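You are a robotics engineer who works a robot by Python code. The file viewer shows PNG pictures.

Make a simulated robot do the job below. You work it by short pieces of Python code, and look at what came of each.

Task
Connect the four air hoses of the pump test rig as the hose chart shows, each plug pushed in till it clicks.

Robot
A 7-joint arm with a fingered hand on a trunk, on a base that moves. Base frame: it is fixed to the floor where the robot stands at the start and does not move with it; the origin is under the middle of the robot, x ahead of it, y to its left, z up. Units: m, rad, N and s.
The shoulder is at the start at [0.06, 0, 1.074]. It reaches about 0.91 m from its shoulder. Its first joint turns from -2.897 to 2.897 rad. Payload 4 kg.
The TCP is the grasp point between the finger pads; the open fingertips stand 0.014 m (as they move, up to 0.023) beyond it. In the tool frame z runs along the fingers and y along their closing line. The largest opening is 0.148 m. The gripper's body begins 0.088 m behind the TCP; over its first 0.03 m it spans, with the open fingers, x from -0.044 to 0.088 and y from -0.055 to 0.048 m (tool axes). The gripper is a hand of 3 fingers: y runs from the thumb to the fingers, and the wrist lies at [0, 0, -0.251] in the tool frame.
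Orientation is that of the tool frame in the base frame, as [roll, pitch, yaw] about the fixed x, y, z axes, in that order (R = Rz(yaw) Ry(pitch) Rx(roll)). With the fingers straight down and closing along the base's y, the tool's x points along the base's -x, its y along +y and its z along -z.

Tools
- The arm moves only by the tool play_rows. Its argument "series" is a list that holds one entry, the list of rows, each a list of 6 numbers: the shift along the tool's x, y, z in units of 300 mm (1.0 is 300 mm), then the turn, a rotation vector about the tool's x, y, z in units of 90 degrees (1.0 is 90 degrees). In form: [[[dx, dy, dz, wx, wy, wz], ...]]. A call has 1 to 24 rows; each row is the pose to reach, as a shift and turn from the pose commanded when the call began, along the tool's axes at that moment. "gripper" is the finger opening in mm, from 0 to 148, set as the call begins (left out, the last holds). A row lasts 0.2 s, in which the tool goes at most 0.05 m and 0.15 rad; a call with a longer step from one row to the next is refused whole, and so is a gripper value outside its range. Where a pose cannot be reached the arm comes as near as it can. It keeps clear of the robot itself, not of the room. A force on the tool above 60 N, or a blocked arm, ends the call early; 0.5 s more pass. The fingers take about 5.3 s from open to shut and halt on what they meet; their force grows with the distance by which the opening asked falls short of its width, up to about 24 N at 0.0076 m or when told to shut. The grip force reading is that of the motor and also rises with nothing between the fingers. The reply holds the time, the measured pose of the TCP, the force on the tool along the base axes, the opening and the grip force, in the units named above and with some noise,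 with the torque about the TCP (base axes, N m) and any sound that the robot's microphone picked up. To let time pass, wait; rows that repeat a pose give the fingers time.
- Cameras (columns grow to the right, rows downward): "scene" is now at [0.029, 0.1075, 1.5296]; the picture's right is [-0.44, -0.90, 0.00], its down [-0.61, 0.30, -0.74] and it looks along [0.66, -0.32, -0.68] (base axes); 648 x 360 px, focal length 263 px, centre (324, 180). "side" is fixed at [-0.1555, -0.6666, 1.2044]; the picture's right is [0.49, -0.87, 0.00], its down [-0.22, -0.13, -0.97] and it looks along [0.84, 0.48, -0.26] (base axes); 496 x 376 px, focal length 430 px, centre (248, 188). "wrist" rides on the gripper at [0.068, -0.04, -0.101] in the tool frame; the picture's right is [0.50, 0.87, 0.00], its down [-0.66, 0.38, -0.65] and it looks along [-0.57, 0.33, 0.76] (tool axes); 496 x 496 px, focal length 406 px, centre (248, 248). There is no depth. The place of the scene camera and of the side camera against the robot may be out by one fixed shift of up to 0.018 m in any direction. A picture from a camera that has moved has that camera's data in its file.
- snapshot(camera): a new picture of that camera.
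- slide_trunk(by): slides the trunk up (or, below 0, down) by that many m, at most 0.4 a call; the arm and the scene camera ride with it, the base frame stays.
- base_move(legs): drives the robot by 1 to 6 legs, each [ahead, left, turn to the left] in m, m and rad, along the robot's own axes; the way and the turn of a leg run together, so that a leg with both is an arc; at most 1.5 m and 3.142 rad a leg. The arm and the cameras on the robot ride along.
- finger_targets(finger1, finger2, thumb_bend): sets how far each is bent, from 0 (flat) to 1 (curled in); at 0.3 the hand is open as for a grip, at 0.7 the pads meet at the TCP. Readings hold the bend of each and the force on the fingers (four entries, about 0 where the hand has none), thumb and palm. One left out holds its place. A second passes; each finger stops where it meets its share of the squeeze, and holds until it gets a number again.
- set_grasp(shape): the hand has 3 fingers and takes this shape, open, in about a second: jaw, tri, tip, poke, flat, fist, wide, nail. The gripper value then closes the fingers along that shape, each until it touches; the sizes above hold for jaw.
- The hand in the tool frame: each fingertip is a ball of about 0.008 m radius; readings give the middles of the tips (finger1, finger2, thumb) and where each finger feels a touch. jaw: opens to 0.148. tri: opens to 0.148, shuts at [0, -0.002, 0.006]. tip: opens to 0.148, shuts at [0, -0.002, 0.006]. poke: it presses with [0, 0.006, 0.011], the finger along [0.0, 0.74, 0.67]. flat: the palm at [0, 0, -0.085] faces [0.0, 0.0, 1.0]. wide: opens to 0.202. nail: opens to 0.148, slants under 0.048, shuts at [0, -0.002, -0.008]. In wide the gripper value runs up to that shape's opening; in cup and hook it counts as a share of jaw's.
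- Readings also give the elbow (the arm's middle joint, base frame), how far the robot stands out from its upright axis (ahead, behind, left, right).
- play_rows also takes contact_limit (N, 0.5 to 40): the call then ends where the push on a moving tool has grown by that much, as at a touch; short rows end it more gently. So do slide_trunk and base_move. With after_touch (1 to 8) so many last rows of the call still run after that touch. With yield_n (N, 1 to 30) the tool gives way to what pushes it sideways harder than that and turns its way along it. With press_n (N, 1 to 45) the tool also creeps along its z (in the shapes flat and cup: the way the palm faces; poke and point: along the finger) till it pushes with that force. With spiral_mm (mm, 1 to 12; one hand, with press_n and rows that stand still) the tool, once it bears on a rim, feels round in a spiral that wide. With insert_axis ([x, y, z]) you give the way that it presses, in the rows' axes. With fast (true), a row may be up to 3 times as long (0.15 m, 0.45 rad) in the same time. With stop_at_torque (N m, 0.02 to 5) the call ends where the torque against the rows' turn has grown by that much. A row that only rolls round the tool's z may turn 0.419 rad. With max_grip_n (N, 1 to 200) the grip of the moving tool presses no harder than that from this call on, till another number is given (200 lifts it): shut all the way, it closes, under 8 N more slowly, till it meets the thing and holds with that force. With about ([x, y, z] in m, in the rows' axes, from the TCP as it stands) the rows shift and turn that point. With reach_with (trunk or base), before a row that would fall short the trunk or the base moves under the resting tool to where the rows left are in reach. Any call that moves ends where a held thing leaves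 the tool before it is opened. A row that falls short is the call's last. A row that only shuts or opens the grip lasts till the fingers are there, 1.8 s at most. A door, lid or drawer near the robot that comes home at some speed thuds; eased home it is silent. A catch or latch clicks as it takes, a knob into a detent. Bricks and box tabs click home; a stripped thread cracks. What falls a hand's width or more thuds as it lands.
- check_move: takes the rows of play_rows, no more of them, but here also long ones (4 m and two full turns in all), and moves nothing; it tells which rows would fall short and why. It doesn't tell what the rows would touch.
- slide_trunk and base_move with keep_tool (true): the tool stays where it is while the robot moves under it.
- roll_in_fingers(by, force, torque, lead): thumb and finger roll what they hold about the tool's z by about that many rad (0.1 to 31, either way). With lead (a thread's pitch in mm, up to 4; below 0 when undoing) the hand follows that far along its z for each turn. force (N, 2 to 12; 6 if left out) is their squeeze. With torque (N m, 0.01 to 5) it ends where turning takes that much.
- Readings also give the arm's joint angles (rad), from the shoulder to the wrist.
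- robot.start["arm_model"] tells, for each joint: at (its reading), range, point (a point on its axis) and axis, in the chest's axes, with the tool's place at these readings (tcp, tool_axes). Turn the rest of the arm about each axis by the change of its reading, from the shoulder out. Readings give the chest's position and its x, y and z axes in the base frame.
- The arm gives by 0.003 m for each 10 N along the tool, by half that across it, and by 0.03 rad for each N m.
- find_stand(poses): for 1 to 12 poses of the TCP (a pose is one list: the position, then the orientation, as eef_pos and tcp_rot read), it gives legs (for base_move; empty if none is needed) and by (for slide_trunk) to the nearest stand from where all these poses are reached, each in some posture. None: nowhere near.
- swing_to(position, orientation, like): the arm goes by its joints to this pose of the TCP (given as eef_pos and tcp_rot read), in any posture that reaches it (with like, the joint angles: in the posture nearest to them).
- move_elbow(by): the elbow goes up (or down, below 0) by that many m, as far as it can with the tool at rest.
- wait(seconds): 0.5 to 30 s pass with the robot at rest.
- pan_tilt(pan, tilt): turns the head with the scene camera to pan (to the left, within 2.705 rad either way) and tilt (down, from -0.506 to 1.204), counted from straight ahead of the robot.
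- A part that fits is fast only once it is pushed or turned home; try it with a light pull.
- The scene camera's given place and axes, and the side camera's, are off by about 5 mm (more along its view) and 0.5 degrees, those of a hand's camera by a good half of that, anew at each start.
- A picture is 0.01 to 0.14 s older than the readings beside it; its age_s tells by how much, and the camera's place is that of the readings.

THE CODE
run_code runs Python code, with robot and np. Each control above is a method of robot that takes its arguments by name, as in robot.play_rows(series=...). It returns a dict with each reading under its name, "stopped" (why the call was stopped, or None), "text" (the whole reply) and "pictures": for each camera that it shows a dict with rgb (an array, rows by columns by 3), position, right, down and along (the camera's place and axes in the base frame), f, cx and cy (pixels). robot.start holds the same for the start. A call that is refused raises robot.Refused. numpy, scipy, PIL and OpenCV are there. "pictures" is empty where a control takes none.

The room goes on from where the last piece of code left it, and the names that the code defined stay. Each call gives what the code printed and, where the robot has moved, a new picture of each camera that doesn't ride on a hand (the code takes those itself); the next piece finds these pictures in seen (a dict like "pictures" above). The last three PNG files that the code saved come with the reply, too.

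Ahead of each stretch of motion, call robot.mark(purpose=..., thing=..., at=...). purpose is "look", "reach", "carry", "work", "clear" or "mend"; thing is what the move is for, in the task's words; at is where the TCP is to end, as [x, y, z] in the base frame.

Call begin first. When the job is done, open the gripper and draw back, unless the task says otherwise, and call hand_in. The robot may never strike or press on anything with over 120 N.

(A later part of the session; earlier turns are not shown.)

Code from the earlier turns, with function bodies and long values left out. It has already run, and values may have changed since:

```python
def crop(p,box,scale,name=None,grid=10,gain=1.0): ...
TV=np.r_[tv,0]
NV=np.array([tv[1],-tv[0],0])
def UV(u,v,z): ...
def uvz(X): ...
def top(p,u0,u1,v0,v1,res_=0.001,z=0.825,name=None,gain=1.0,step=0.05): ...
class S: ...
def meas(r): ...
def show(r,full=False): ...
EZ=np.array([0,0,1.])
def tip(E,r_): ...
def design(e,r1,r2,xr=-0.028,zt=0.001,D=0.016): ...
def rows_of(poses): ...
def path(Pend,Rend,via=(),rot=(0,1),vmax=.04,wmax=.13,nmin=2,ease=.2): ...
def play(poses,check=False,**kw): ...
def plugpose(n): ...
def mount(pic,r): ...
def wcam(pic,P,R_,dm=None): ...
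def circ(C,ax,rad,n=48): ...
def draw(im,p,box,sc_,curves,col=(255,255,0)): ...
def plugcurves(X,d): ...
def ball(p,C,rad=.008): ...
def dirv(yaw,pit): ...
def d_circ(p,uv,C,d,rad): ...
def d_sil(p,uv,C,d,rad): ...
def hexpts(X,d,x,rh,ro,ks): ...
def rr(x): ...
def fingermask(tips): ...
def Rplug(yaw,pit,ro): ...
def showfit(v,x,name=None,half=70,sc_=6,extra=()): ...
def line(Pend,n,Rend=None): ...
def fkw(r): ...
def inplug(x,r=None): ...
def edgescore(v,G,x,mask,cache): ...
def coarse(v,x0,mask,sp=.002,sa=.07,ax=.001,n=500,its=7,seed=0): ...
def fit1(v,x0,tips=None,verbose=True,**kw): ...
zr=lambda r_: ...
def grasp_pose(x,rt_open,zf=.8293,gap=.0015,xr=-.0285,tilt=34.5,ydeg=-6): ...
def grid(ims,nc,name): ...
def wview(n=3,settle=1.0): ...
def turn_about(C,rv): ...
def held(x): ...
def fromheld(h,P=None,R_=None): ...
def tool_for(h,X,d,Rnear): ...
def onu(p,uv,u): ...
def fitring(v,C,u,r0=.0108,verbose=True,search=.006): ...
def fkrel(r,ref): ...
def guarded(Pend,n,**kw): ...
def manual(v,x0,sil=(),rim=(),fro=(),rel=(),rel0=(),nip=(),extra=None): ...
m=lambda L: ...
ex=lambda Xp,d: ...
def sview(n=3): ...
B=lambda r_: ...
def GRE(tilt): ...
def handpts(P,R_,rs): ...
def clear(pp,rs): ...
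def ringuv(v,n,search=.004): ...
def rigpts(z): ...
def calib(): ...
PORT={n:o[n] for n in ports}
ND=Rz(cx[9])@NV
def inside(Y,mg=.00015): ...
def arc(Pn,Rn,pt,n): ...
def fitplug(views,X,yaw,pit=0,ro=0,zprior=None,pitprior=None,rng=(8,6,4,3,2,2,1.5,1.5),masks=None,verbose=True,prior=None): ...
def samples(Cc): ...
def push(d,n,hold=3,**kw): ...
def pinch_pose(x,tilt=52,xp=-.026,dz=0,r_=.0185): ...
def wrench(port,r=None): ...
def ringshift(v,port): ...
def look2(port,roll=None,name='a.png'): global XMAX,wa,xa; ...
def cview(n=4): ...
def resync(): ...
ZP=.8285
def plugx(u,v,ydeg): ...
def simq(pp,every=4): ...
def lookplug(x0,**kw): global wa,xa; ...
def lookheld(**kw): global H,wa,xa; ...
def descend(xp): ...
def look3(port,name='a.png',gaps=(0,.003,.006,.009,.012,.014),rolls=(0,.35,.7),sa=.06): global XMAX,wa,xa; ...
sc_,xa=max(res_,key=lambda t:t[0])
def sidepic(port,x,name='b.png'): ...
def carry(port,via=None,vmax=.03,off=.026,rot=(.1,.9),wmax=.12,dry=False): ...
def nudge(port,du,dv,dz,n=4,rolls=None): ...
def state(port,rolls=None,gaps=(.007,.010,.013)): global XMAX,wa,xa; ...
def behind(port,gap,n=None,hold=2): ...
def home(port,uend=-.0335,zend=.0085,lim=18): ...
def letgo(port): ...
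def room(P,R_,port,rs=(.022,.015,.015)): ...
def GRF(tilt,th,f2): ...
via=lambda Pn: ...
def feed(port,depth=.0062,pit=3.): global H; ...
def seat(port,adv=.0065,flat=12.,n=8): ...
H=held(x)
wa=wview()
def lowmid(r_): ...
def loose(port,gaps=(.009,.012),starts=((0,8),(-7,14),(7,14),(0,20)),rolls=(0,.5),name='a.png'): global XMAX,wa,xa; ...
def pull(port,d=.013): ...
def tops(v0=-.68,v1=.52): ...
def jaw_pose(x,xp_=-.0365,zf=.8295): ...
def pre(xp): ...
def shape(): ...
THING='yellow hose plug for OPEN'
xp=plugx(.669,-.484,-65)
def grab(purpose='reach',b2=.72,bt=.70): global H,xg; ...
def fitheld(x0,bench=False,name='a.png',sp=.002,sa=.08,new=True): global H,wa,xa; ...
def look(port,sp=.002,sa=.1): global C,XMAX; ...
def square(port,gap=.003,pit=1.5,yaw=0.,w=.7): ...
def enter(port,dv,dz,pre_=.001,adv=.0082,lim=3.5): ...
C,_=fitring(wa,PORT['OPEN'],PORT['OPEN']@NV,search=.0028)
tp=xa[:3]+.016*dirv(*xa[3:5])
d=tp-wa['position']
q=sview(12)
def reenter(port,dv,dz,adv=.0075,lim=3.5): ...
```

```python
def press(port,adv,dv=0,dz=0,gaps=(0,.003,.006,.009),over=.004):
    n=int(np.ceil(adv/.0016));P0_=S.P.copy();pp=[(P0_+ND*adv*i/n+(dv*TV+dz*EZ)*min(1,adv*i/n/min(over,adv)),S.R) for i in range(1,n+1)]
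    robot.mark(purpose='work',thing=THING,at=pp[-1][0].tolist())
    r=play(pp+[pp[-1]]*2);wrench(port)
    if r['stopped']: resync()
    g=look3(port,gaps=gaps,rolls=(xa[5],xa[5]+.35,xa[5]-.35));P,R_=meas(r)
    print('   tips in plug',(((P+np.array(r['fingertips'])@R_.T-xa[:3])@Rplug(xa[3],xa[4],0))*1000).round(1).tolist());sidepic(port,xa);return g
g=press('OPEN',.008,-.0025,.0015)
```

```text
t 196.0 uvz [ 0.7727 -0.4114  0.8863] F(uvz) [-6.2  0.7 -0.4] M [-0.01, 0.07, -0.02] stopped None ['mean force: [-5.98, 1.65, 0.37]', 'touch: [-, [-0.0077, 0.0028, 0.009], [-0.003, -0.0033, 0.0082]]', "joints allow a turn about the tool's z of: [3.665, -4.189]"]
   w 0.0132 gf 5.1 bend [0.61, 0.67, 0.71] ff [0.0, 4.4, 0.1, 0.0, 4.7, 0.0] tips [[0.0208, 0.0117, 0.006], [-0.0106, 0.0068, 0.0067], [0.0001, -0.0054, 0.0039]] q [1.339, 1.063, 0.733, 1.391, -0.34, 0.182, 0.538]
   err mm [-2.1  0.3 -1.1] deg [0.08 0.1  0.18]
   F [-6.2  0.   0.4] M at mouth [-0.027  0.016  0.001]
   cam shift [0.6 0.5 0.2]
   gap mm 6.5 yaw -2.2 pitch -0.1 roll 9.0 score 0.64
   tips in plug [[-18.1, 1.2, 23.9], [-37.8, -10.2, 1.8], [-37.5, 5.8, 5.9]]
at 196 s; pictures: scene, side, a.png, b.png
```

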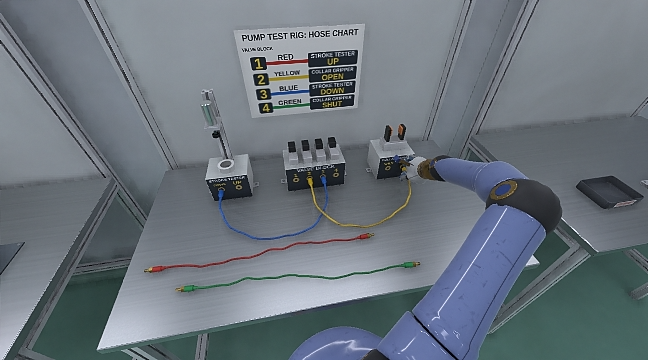

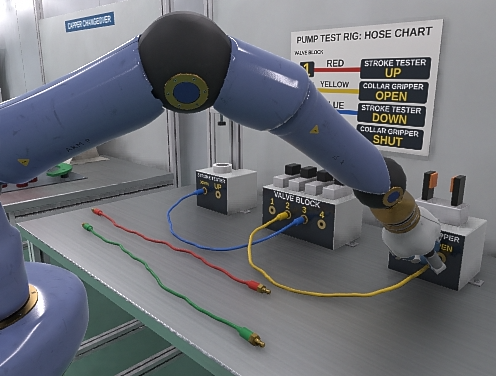

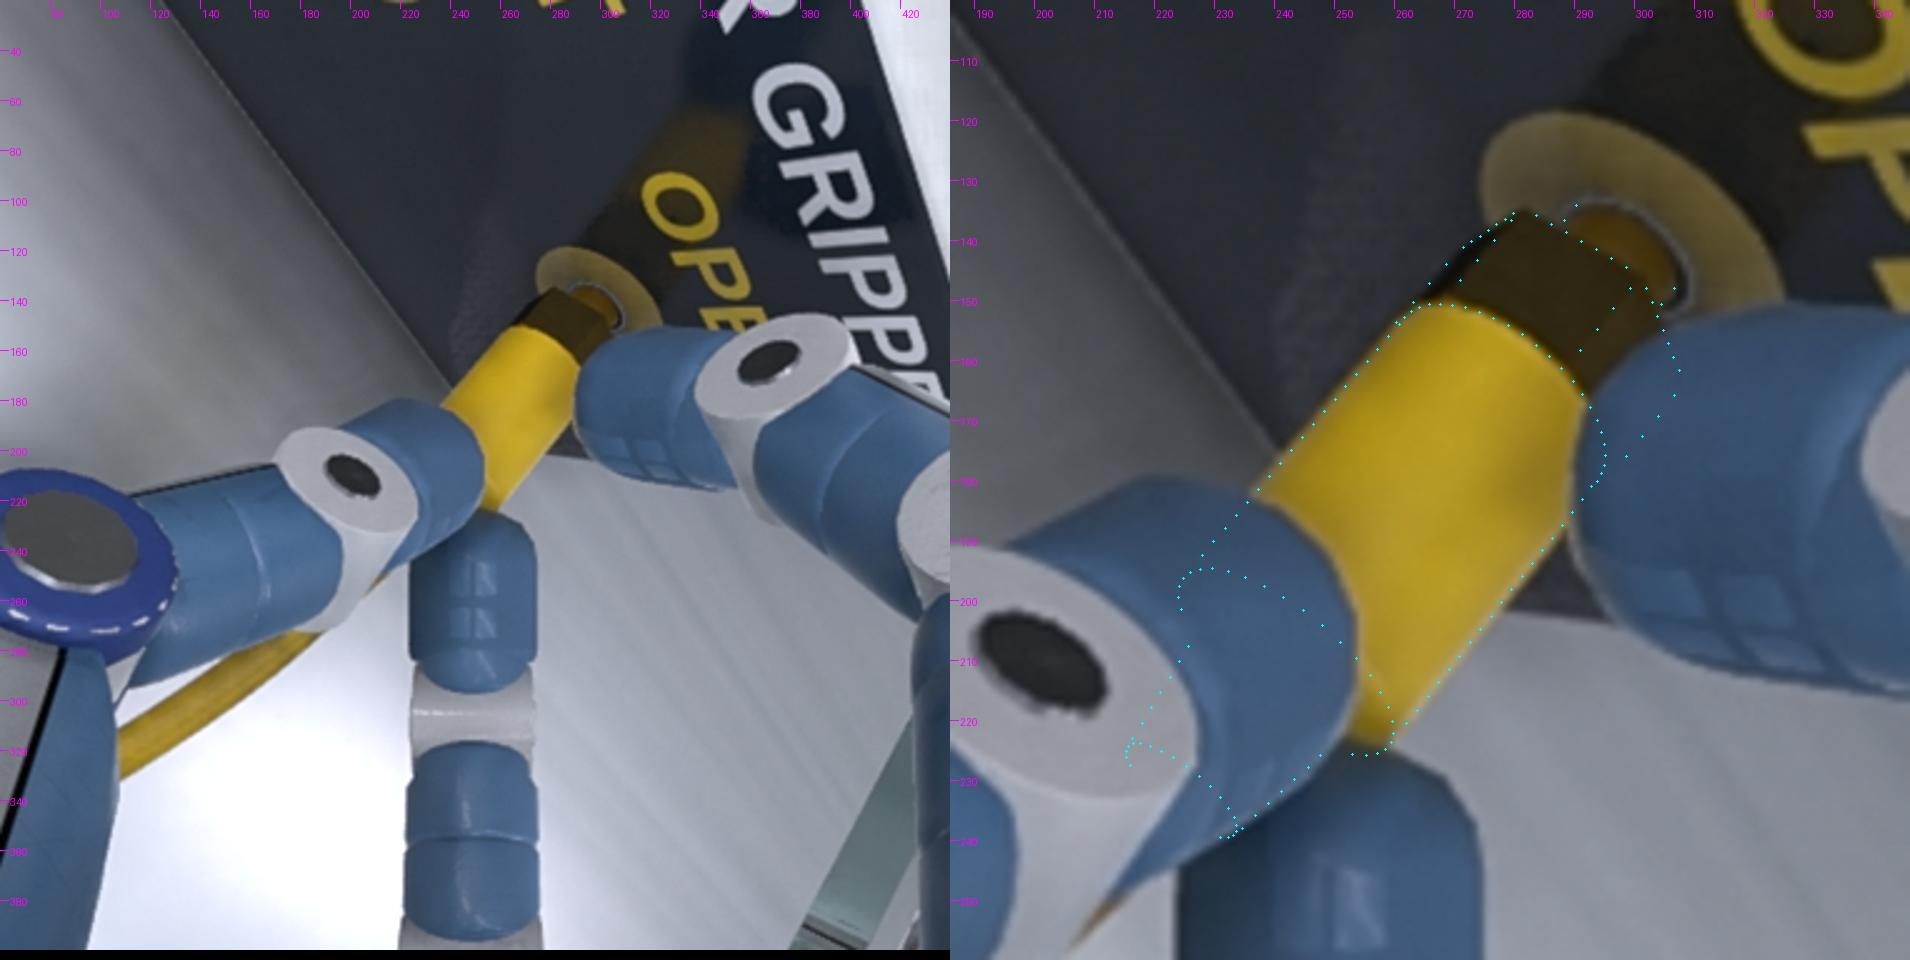

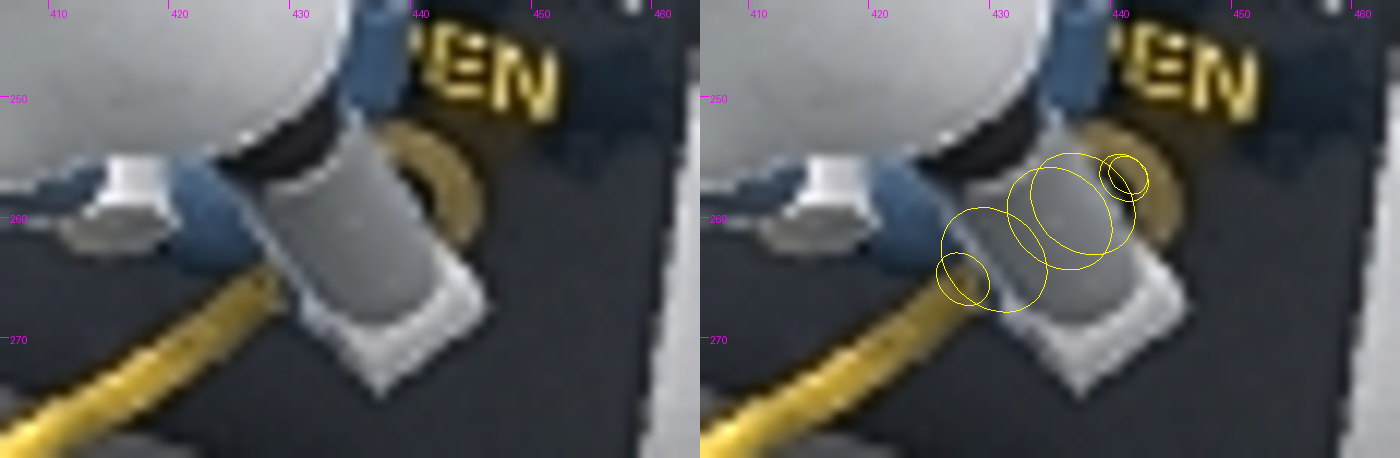

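```python
g=press('OPEN',.0095,-.0005,.0005,gaps=(0,.002,.005))
```

```text
t 197.7 uvz [ 0.7789 -0.4138  0.8884] F(uvz) [-12.3  -0.6   1.1] M [0.02, 0.13, 0.06] stopped None ['mean force: [-11.96, 3.17, 1.57]', 'touch: [-, [-0.0074, 0.0022, 0.0103], [-0.0001, -0.0061, 0.0105]]', "joints allow a turn about the tool's z of: [3.665, -4.189]", 'heard: snap']
   w 0.015 gf 7.3 bend [0.61, 0.67, 0.7] ff [0.0, 3.5, 0.1, 0.0, 10.3, 0.0] tips [[0.0208, 0.0117, 0.006], [-0.0095, 0.0048, 0.0071], [0.0002, -0.0086, 0.0067]] q [1.319, 1.075, 0.73, 1.349, -0.339, 0.208, 0.536]
   err mm [-5.3 -1.6  0.5] deg [0.18 0.11 0.14]
   F [-12.4  -0.1   1.6] M at mouth [-0.012  0.035  0.076]
   cam shift [ 1.1  1.3 -0.1]
   gap mm 0.4 yaw -2.9 pitch 3.0 roll 2.0 score 0.52
   tips in plug [[-16.5, -0.8, 27.0], [-37.0, -10.0, 5.6], [-36.1, 6.4, 7.0]]
at 198 s; pictures: scene, side, a.png, b.png
```

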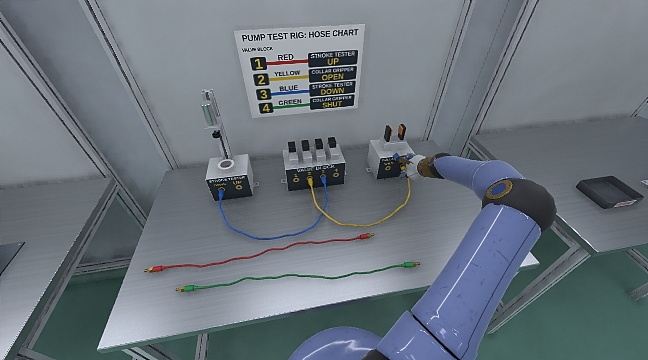

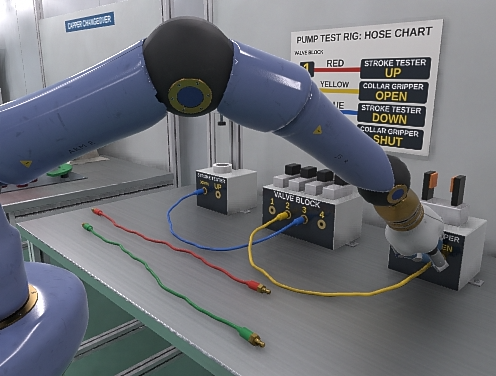

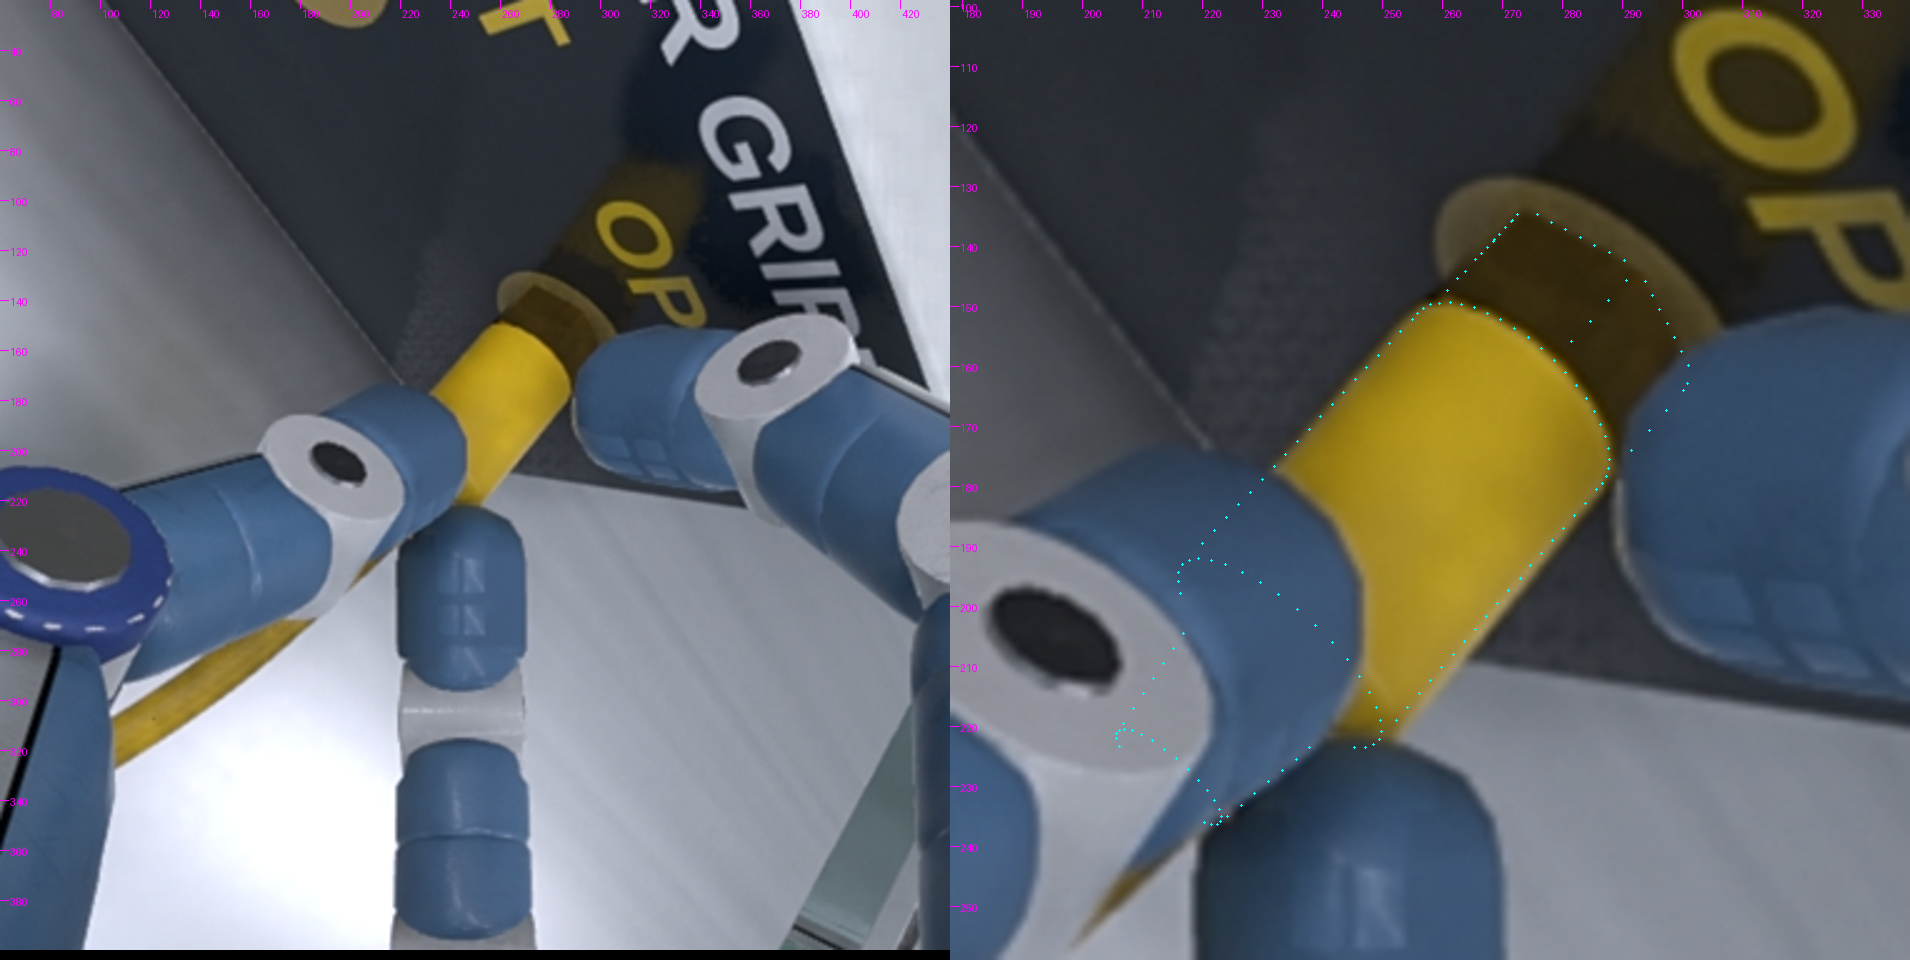

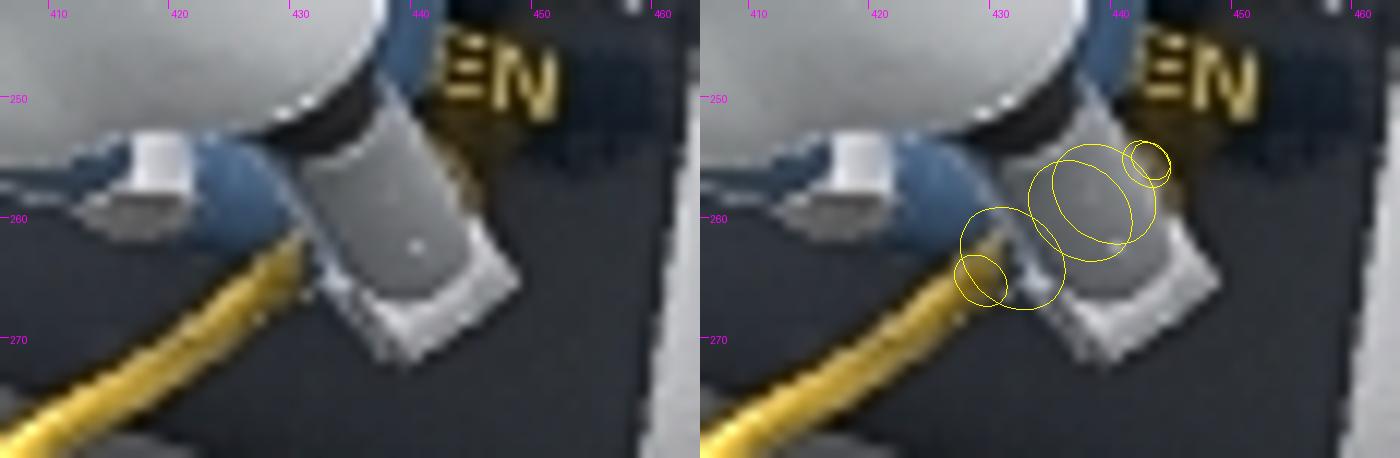

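```python
RO=.0143
def shape():
    r=robot.finger_targets(finger1=0.615,finger2=0.667,thumb_bend=0.667);show(r);return r
def letgo(port,d=.0125):
    Pn=S.P-d*ND
    robot.mark(purpose='work',thing=THING,at=Pn.tolist())
    pp=line(Pn,4);r=play(pp+[pp[-1]]);wrench(port)
    if r['stopped']: resync()
    robot.mark(purpose='clear',thing=THING,at=Pn.tolist());shape()
    g=look3(port,gaps=(0,.002,.005),rolls=(xa[5],));inplug(xa);return g
g=letgo('OPEN');tops()
```

```text
t 199.2 uvz [ 0.7724 -0.4125  0.8882] F(uvz) [-0.6 -1.3  1.8] M [0.0, 0.05, -0.05] stopped None ['touch: [-, [-0.0065, 0.0003, 0.0127], [-0.0027, -0.0034, 0.0095]]', "joints allow a turn about the tool's z of: [3.665, -4.189]"]
   w 0.0138 gf 1.3 bend [0.61, 0.7, 0.7] ff [0.1, 1.8, 0.0, 0.1, 0.8, 0.0] tips [[0.0208, 0.0117, 0.006], [-0.0064, 0.0047, 0.0062], [0.0, -0.0081, 0.0054]] q [1.347, 1.061, 0.737, 1.398, -0.337, 0.178, 0.529]
   err mm [ 0.6 -0.3  0.3] deg [ 0.04 -0.07  0.18]
   F [-0.6 -1.3  1.8] M at mouth [0.007 0.123 0.01 ]
t 200.1 uvz [ 0.7727 -0.4119  0.8877] F(uvz) [-0.3 -0.3  0.3] M [-0.02, 0.01, 0.02] stopped None ['mean force: [-0.08, -0.41, 0.38]']
   w 0.0197 gf 0.2 bend [0.61, 0.66, 0.66] ff [0.0, 0.1, 0.0, 0.0, 0.0, 0.0] tips [[0.0208, 0.0117, 0.006], [-0.0132, 0.0086, 0.0061], [-0.0002, -0.0162, 0.0068]] q [1.346, 1.063, 0.737, 1.396, -0.337, 0.178, 0.529]
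   err mm [ 1.   0.3 -0.2] deg [ 0.11 -0.02  0.14]
   cam shift [-0.6  0.2 -0.7]
   gap mm 0.4 yaw -0.7 pitch 1.9 roll 7.0 score 0.62
   f1 [-24.2   0.9  26.6] rho 26.6 elev 88.0
   f2 [-46.5 -12.7   4.6] rho 13.5 elev 20.0
   th [-45.6  15.3   3. ] rho 15.5 elev 11.0
at 200 s; pictures: scene, side, a.png, b.png
```

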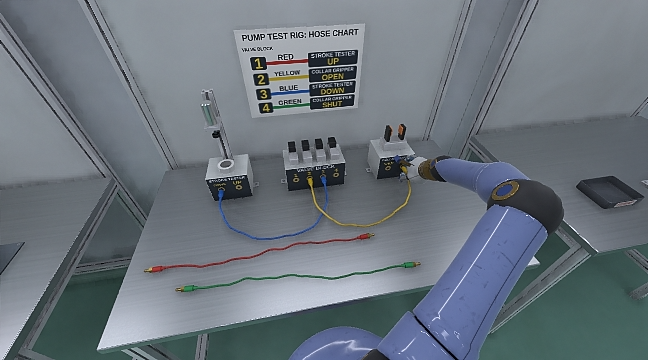

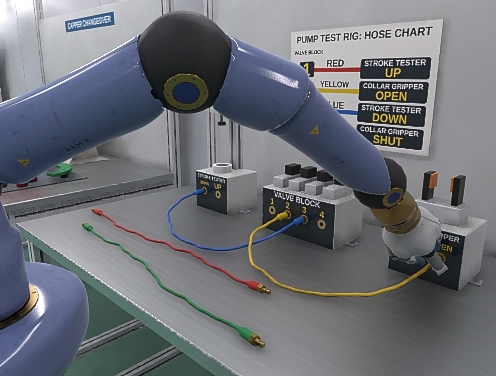

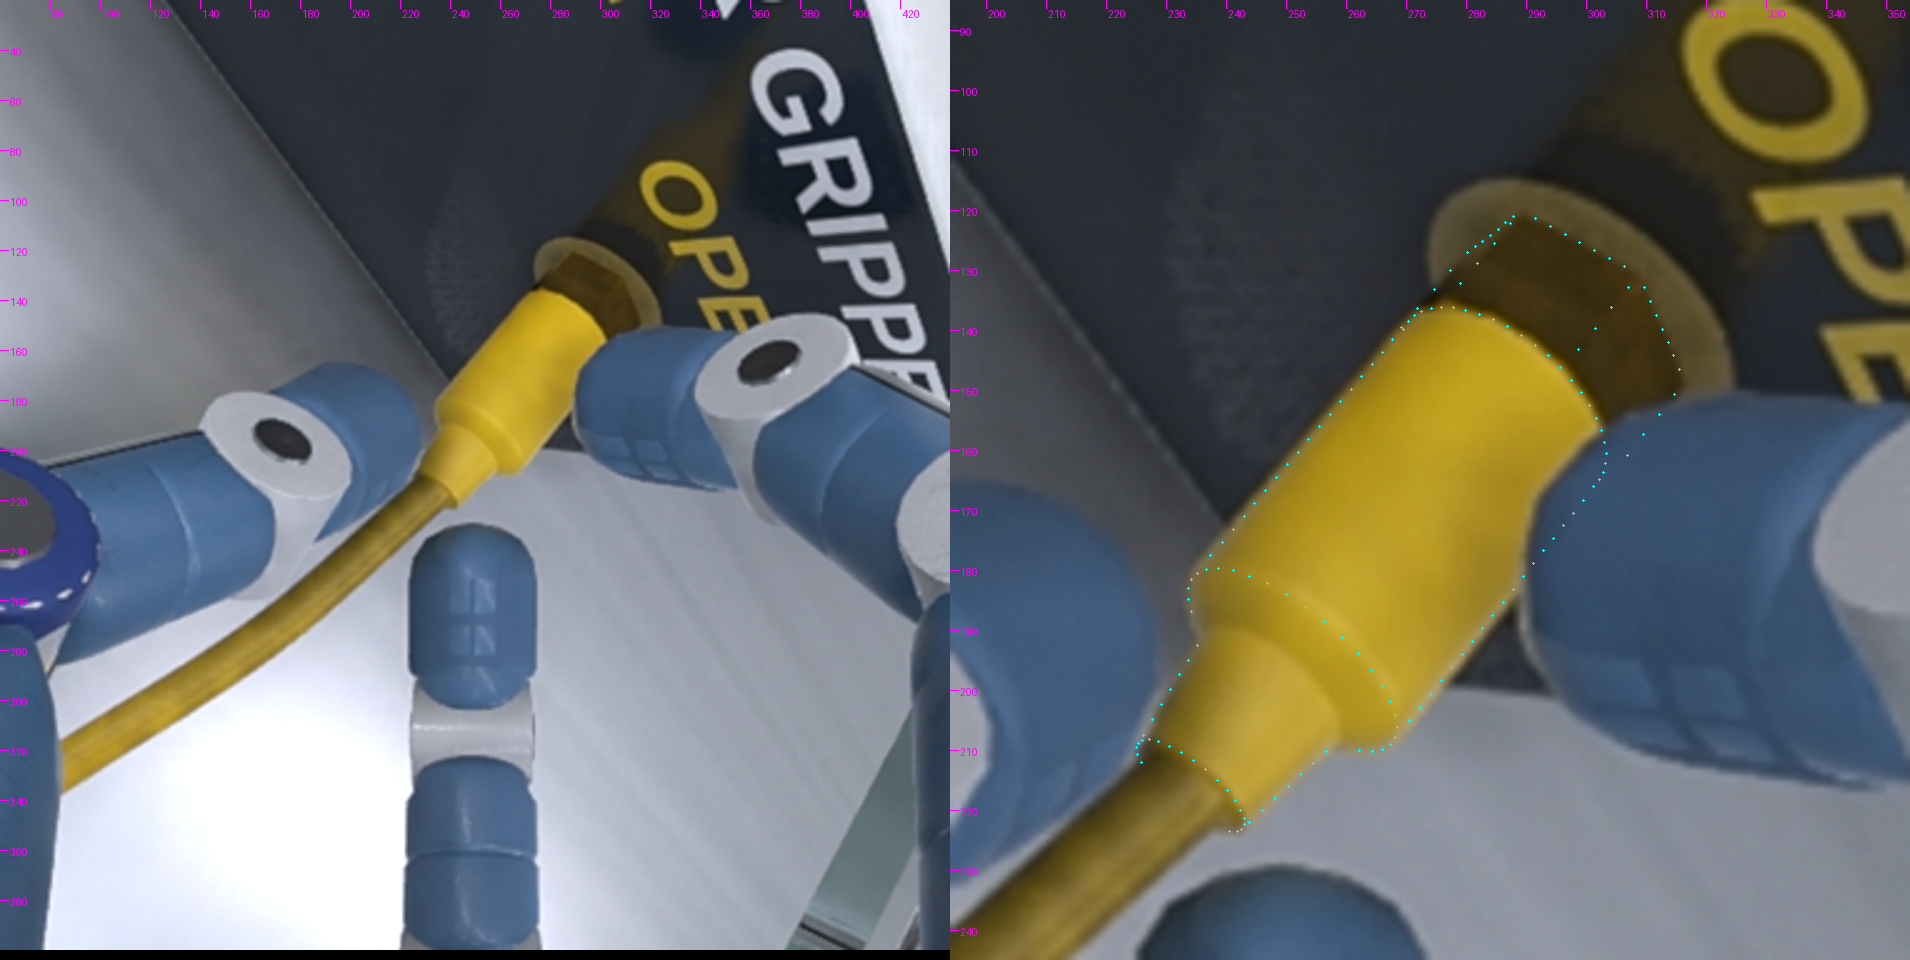

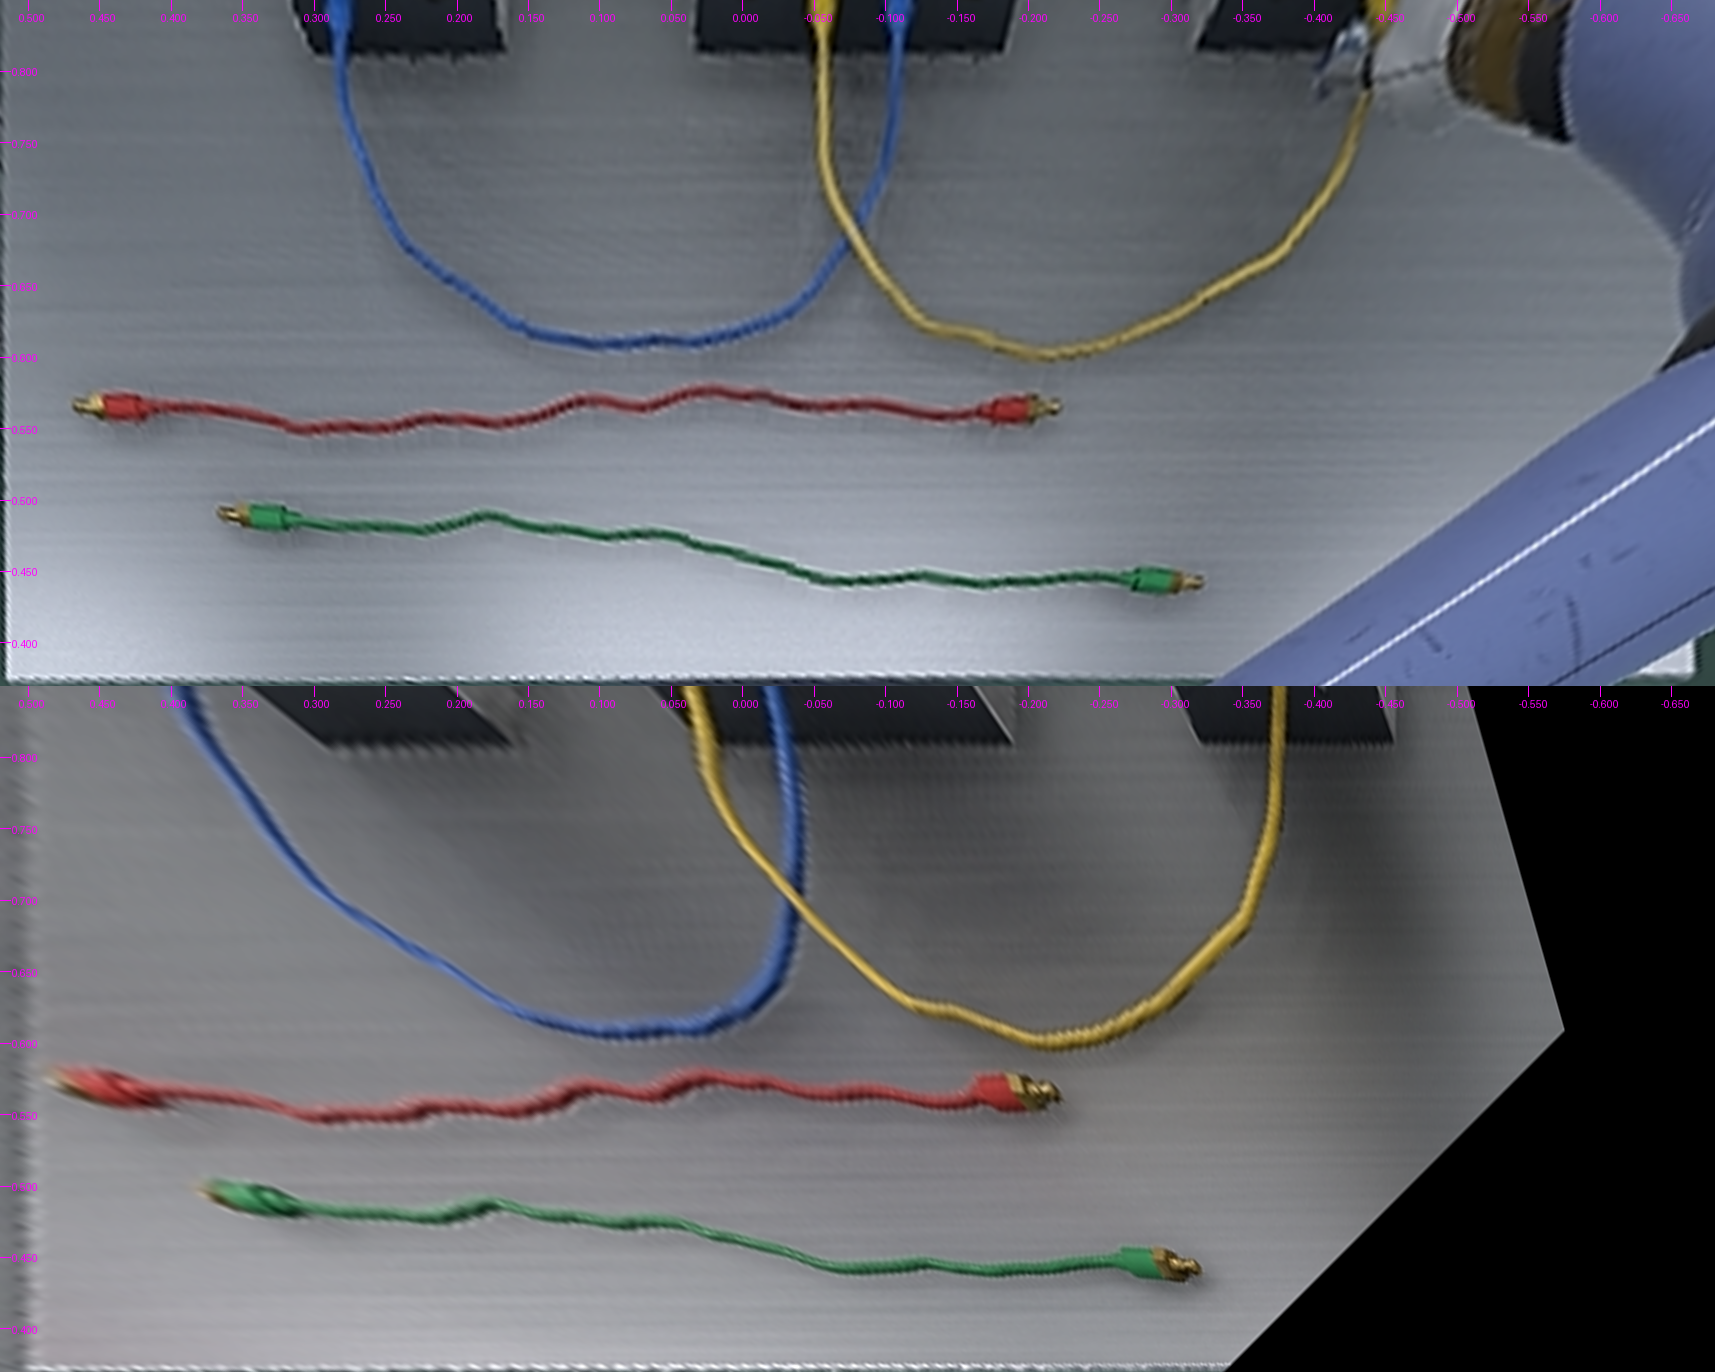

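```python
def goto(u,v,yd,mid):
    global xp
    xp=plugx(u,v,yd);Pp,Rg,Pg=pre(xp)
    pp=path(Pp,Rg,via=[S.P-.025*ND+[0,0,.05],*mid,Pp-.015*dirv(xp[3],0)+[0,0,.055]],vmax=.042,wmax=.125,rot=(.06,.88));clear(pp,[.024,.016,.016])
    t=robot.check_move(series=[rows_of(pp)])['text'];print(t);simq(pp);assert t.startswith('every')
    robot.mark(purpose='reach',thing=THING,at=Pg.tolist())
    r=play(pp);assert not r['stopped'];lookplug(xp,sp=.004,sa=.1)
THING='red hose plug for port 1'
goto(.565,-.187,-86,[UV(.65,-.28,.945)])
```

```text
rows 18 lowest body 0.865 ('palm', 17) lowest 0.834 ('f2', 17) max u 0.798 ('f1', 0)
every row is in reach
fingertips at the last pose, as now bent (base frame): [[0.497, -0.32, 0.867], [0.488, -0.299, 0.842], [0.515, -0.304, 0.841]]
   [ 1.23  0.72  0.51  1.74 -0.15 -0.04  0.72] elbow [ 0.3  -0.26  1.3 ] 0.0
   [ 0.36  0.49 -0.22  2.09  0.85 -0.34  0.56] elbow [ 0.33 -0.1   1.35] 0.0
   [ 0.08  0.53 -0.15  2.08  1.74 -0.78  0.32] elbow [ 0.35 -0.04  1.34] 0.0
   [-0.06  0.72 -0.06  1.98  2.08 -1.04  0.53] elbow [0.38 0.01 1.3 ] 0.0
   [-0.06  0.78 -0.07  1.97  2.06 -1.01  0.58] elbow [0.39 0.01 1.29] 0.0
t 204.1 uvz [ 0.5621 -0.1591  0.851 ] F(uvz) [-0.  -0.2  0. ] M [-0.02, 0.03, 0.02] stopped None ["joints allow a turn about the tool's z of: [2.967, -3.665]"]
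   w 0.0199 gf 0.0 bend [0.61, 0.66, 0.66] ff [0.0, 0.1, 0.0, 0.1, 0.0, 0.0] tips [[0.0208, 0.0117, 0.006], [-0.0132, 0.0086, 0.0061], [-0.0002, -0.0162, 0.0068]] q [-0.386, 0.84, -0.466, 1.979, 2.327, -0.803, 0.393]
   err mm [-0.9 -0.4 -0.5] deg [0.14 0.01 0.2 ]
free fit [ 0.5647 -0.2042  0.8296] -0.5
plug [ 0.5641 -0.2051  0.8286] yaw -87.73 pitch 0.06 roll 22.7 score 0.64
   f1 [-27.1   1.6  38.4] rho 38.4 elev 88.0
   f2 [-45.3 -13.3  13.6] rho 19.0 elev 46.0
   th [-46.3  14.6  12.3] rho 19.1 elev 40.0
at 204 s; pictures: scene, side, a.png
```

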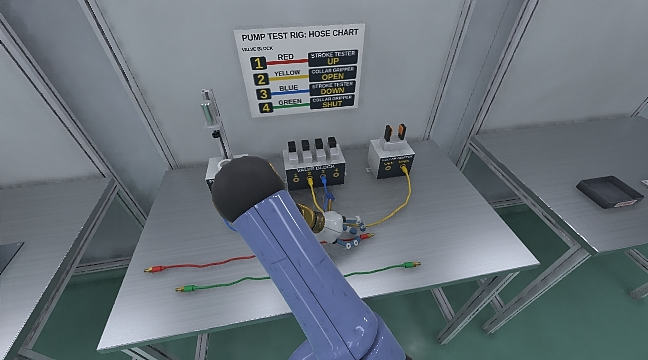

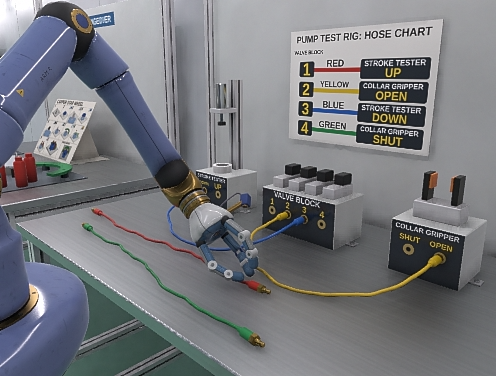

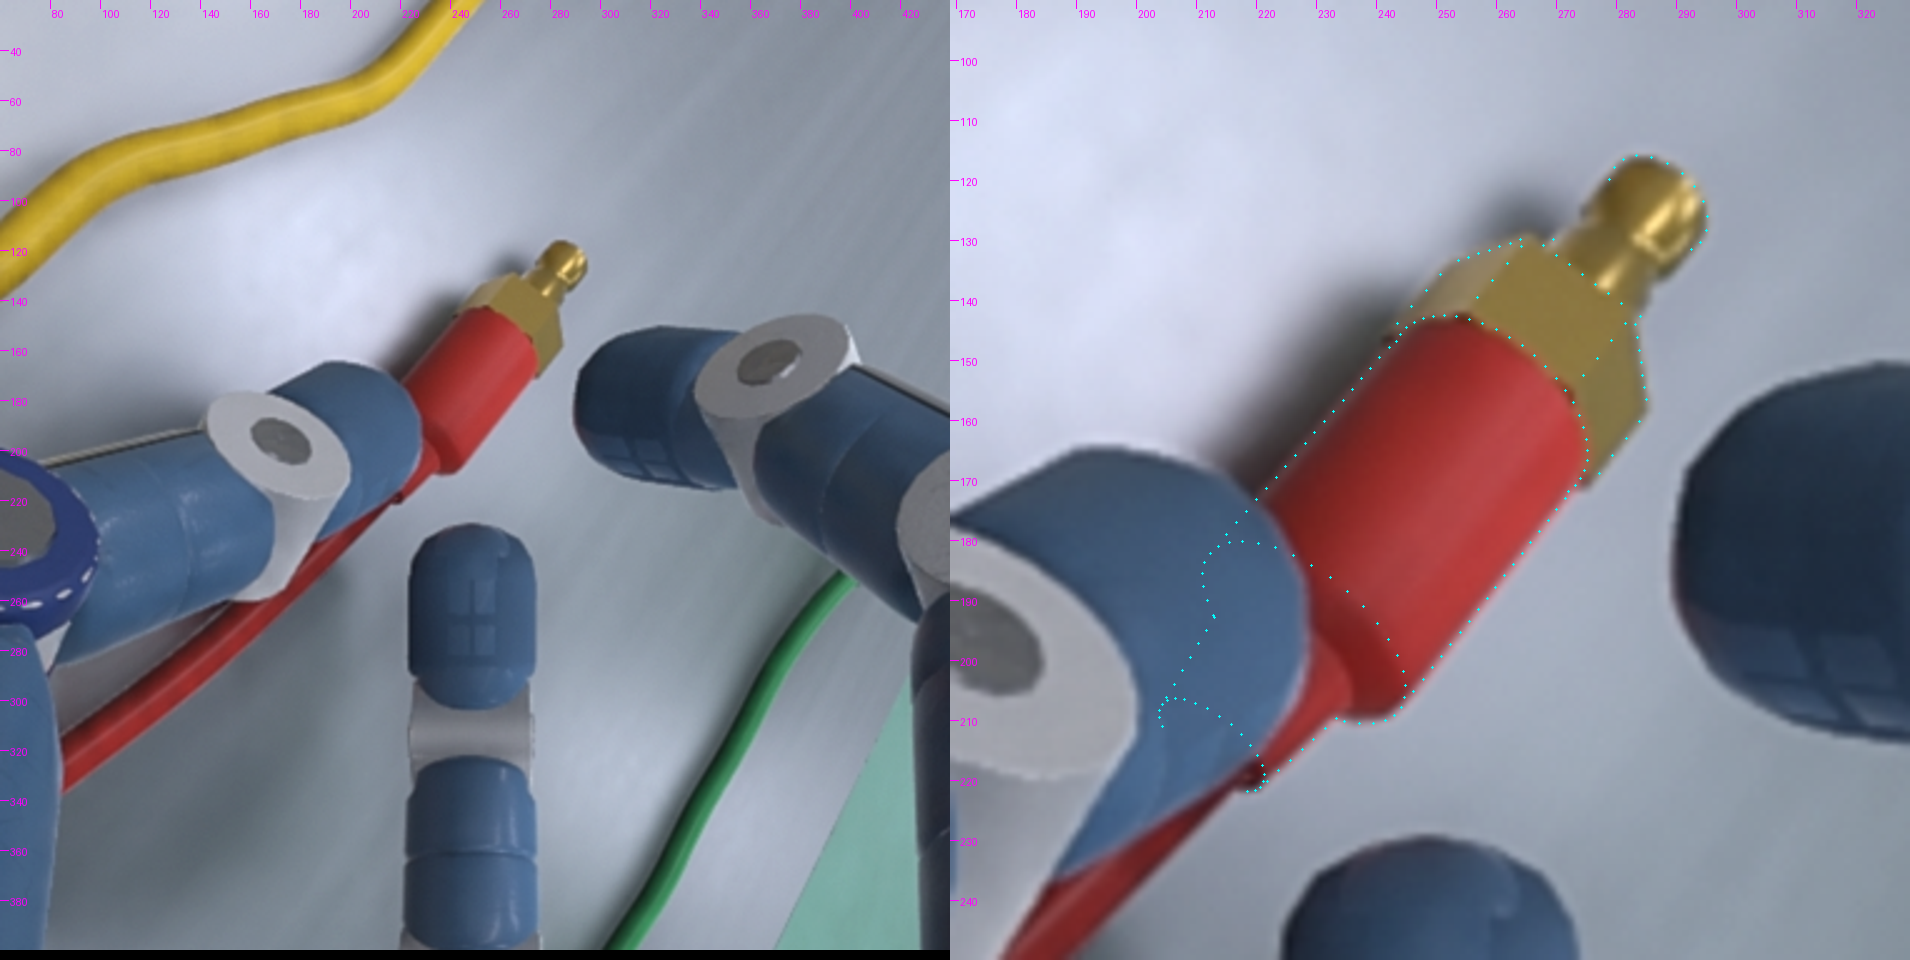

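```python
def grab(purpose='reach',b2=.72,bt=.70,lim=4.5):
    global H,xg
    xg=xa.copy();Pg,Rg=jaw_pose(xg,zf=ZP)
    robot.mark(purpose=purpose,thing=THING,at=Pg.tolist())
    ref=(S.P.copy(),S.R.copy(),S.r)
    pp=path(Pg+[0,0,.004],Rg,via=[Pg+[0,0,.009]-.002*dirv(xg[3],0)],vmax=.0055,rot=(0,.7))+[(Pg+[0,0,z],Rg) for z in(.0025,.001,-.0005,-.002,-.0035)]
    r=play(pp,contact_limit=lim);Pm=fkrel(r,ref)
    if r['stopped']: S.P=Pg.copy();S.P[2]=Pm[2]
    print('   touch at mm',(uvz(Pm-Pg)*1000).round(1))
    assert np.linalg.norm(Pm-Pg)<.0035
    r=robot.finger_targets(finger2=b2,thumb_bend=bt);show(r)
    x=xg.copy();x[:3]+=.003*dirv(*x[3:5]);fitheld(x,bench=True)
grab()
```

```text
t 206.2 uvz [ 0.5625 -0.1673  0.8394] F(uvz) [-0.9  0.3  2. ] M [-0.04, -0.03, -0.01] stopped stopped in row 8: the force on the tool changed by as much as was asked; the commanded pose now lies on the row's line, as far along as the tool got ['touch: [-, -, [-0.0049, -0.0172, 0.0152]]', "joints allow a turn about the tool's z of: [2.967, -3.665]", "stopped in row 8: the force on the tool changed by as much as was asked; the commanded pose now lies on the row's line, as far along as the tool got"]
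   w 0.0193 gf 1.4 bend [0.61, 0.66, 0.66] ff [0.1, 0.1, 0.0, 0.0, 2.0, 0.0] tips [[0.0208, 0.0117, 0.006], [-0.0127, 0.0079, 0.006], [0.0004, -0.0146, 0.0057]] q [-0.356, 0.88, -0.459, 1.955, 2.34, -0.796, 0.405]
   err mm [-0.2  0.5  5.4] deg [0.28 0.03 0.18]
   touch at mm [0.1 0.2 1.1]
t 207.5 uvz [ 0.5616 -0.1678  0.8396] F(uvz) [-0.9 -0.2  0. ] M [0.01, 0.03, 0.01] stopped None ['mean force: [-0.04, 0.29, 0.67]', 'touch: [-, [-0.0073, 0.003, 0.0086], [-0.0039, -0.0043, 0.0087]]']
   w 0.0146 gf 3.1 bend [0.61, 0.67, 0.7] ff [0.1, 3.1, 0.0, 0.0, 2.9, 0.0] tips [[0.0208, 0.0117, 0.006], [-0.0084, 0.0091, 0.0065], [-0.0001, -0.0096, 0.0068]] q [-0.354, 0.878, -0.459, 1.955, 2.339, -0.796, 0.403]
   err mm [-1.   0.1  1. ] deg [0.35 0.05 0.16]
plug [ 0.5632 -0.2085  0.8293] yaw -86.8 pitch -1.5 roll -0.0 score 0.64 tips apart 20.5 free fit tip off by [0.7 1.7 1.4]
   f1 [-22.1   1.7  24.1] rho 24.2 elev 86.0
   f2 [-37.3 -10.4   2.2] rho 10.6 elev 12.0
   th [-38.   10.    0.3] rho 10.0 elev 2.0
at 208 s; pictures: scene, side, a.png
```

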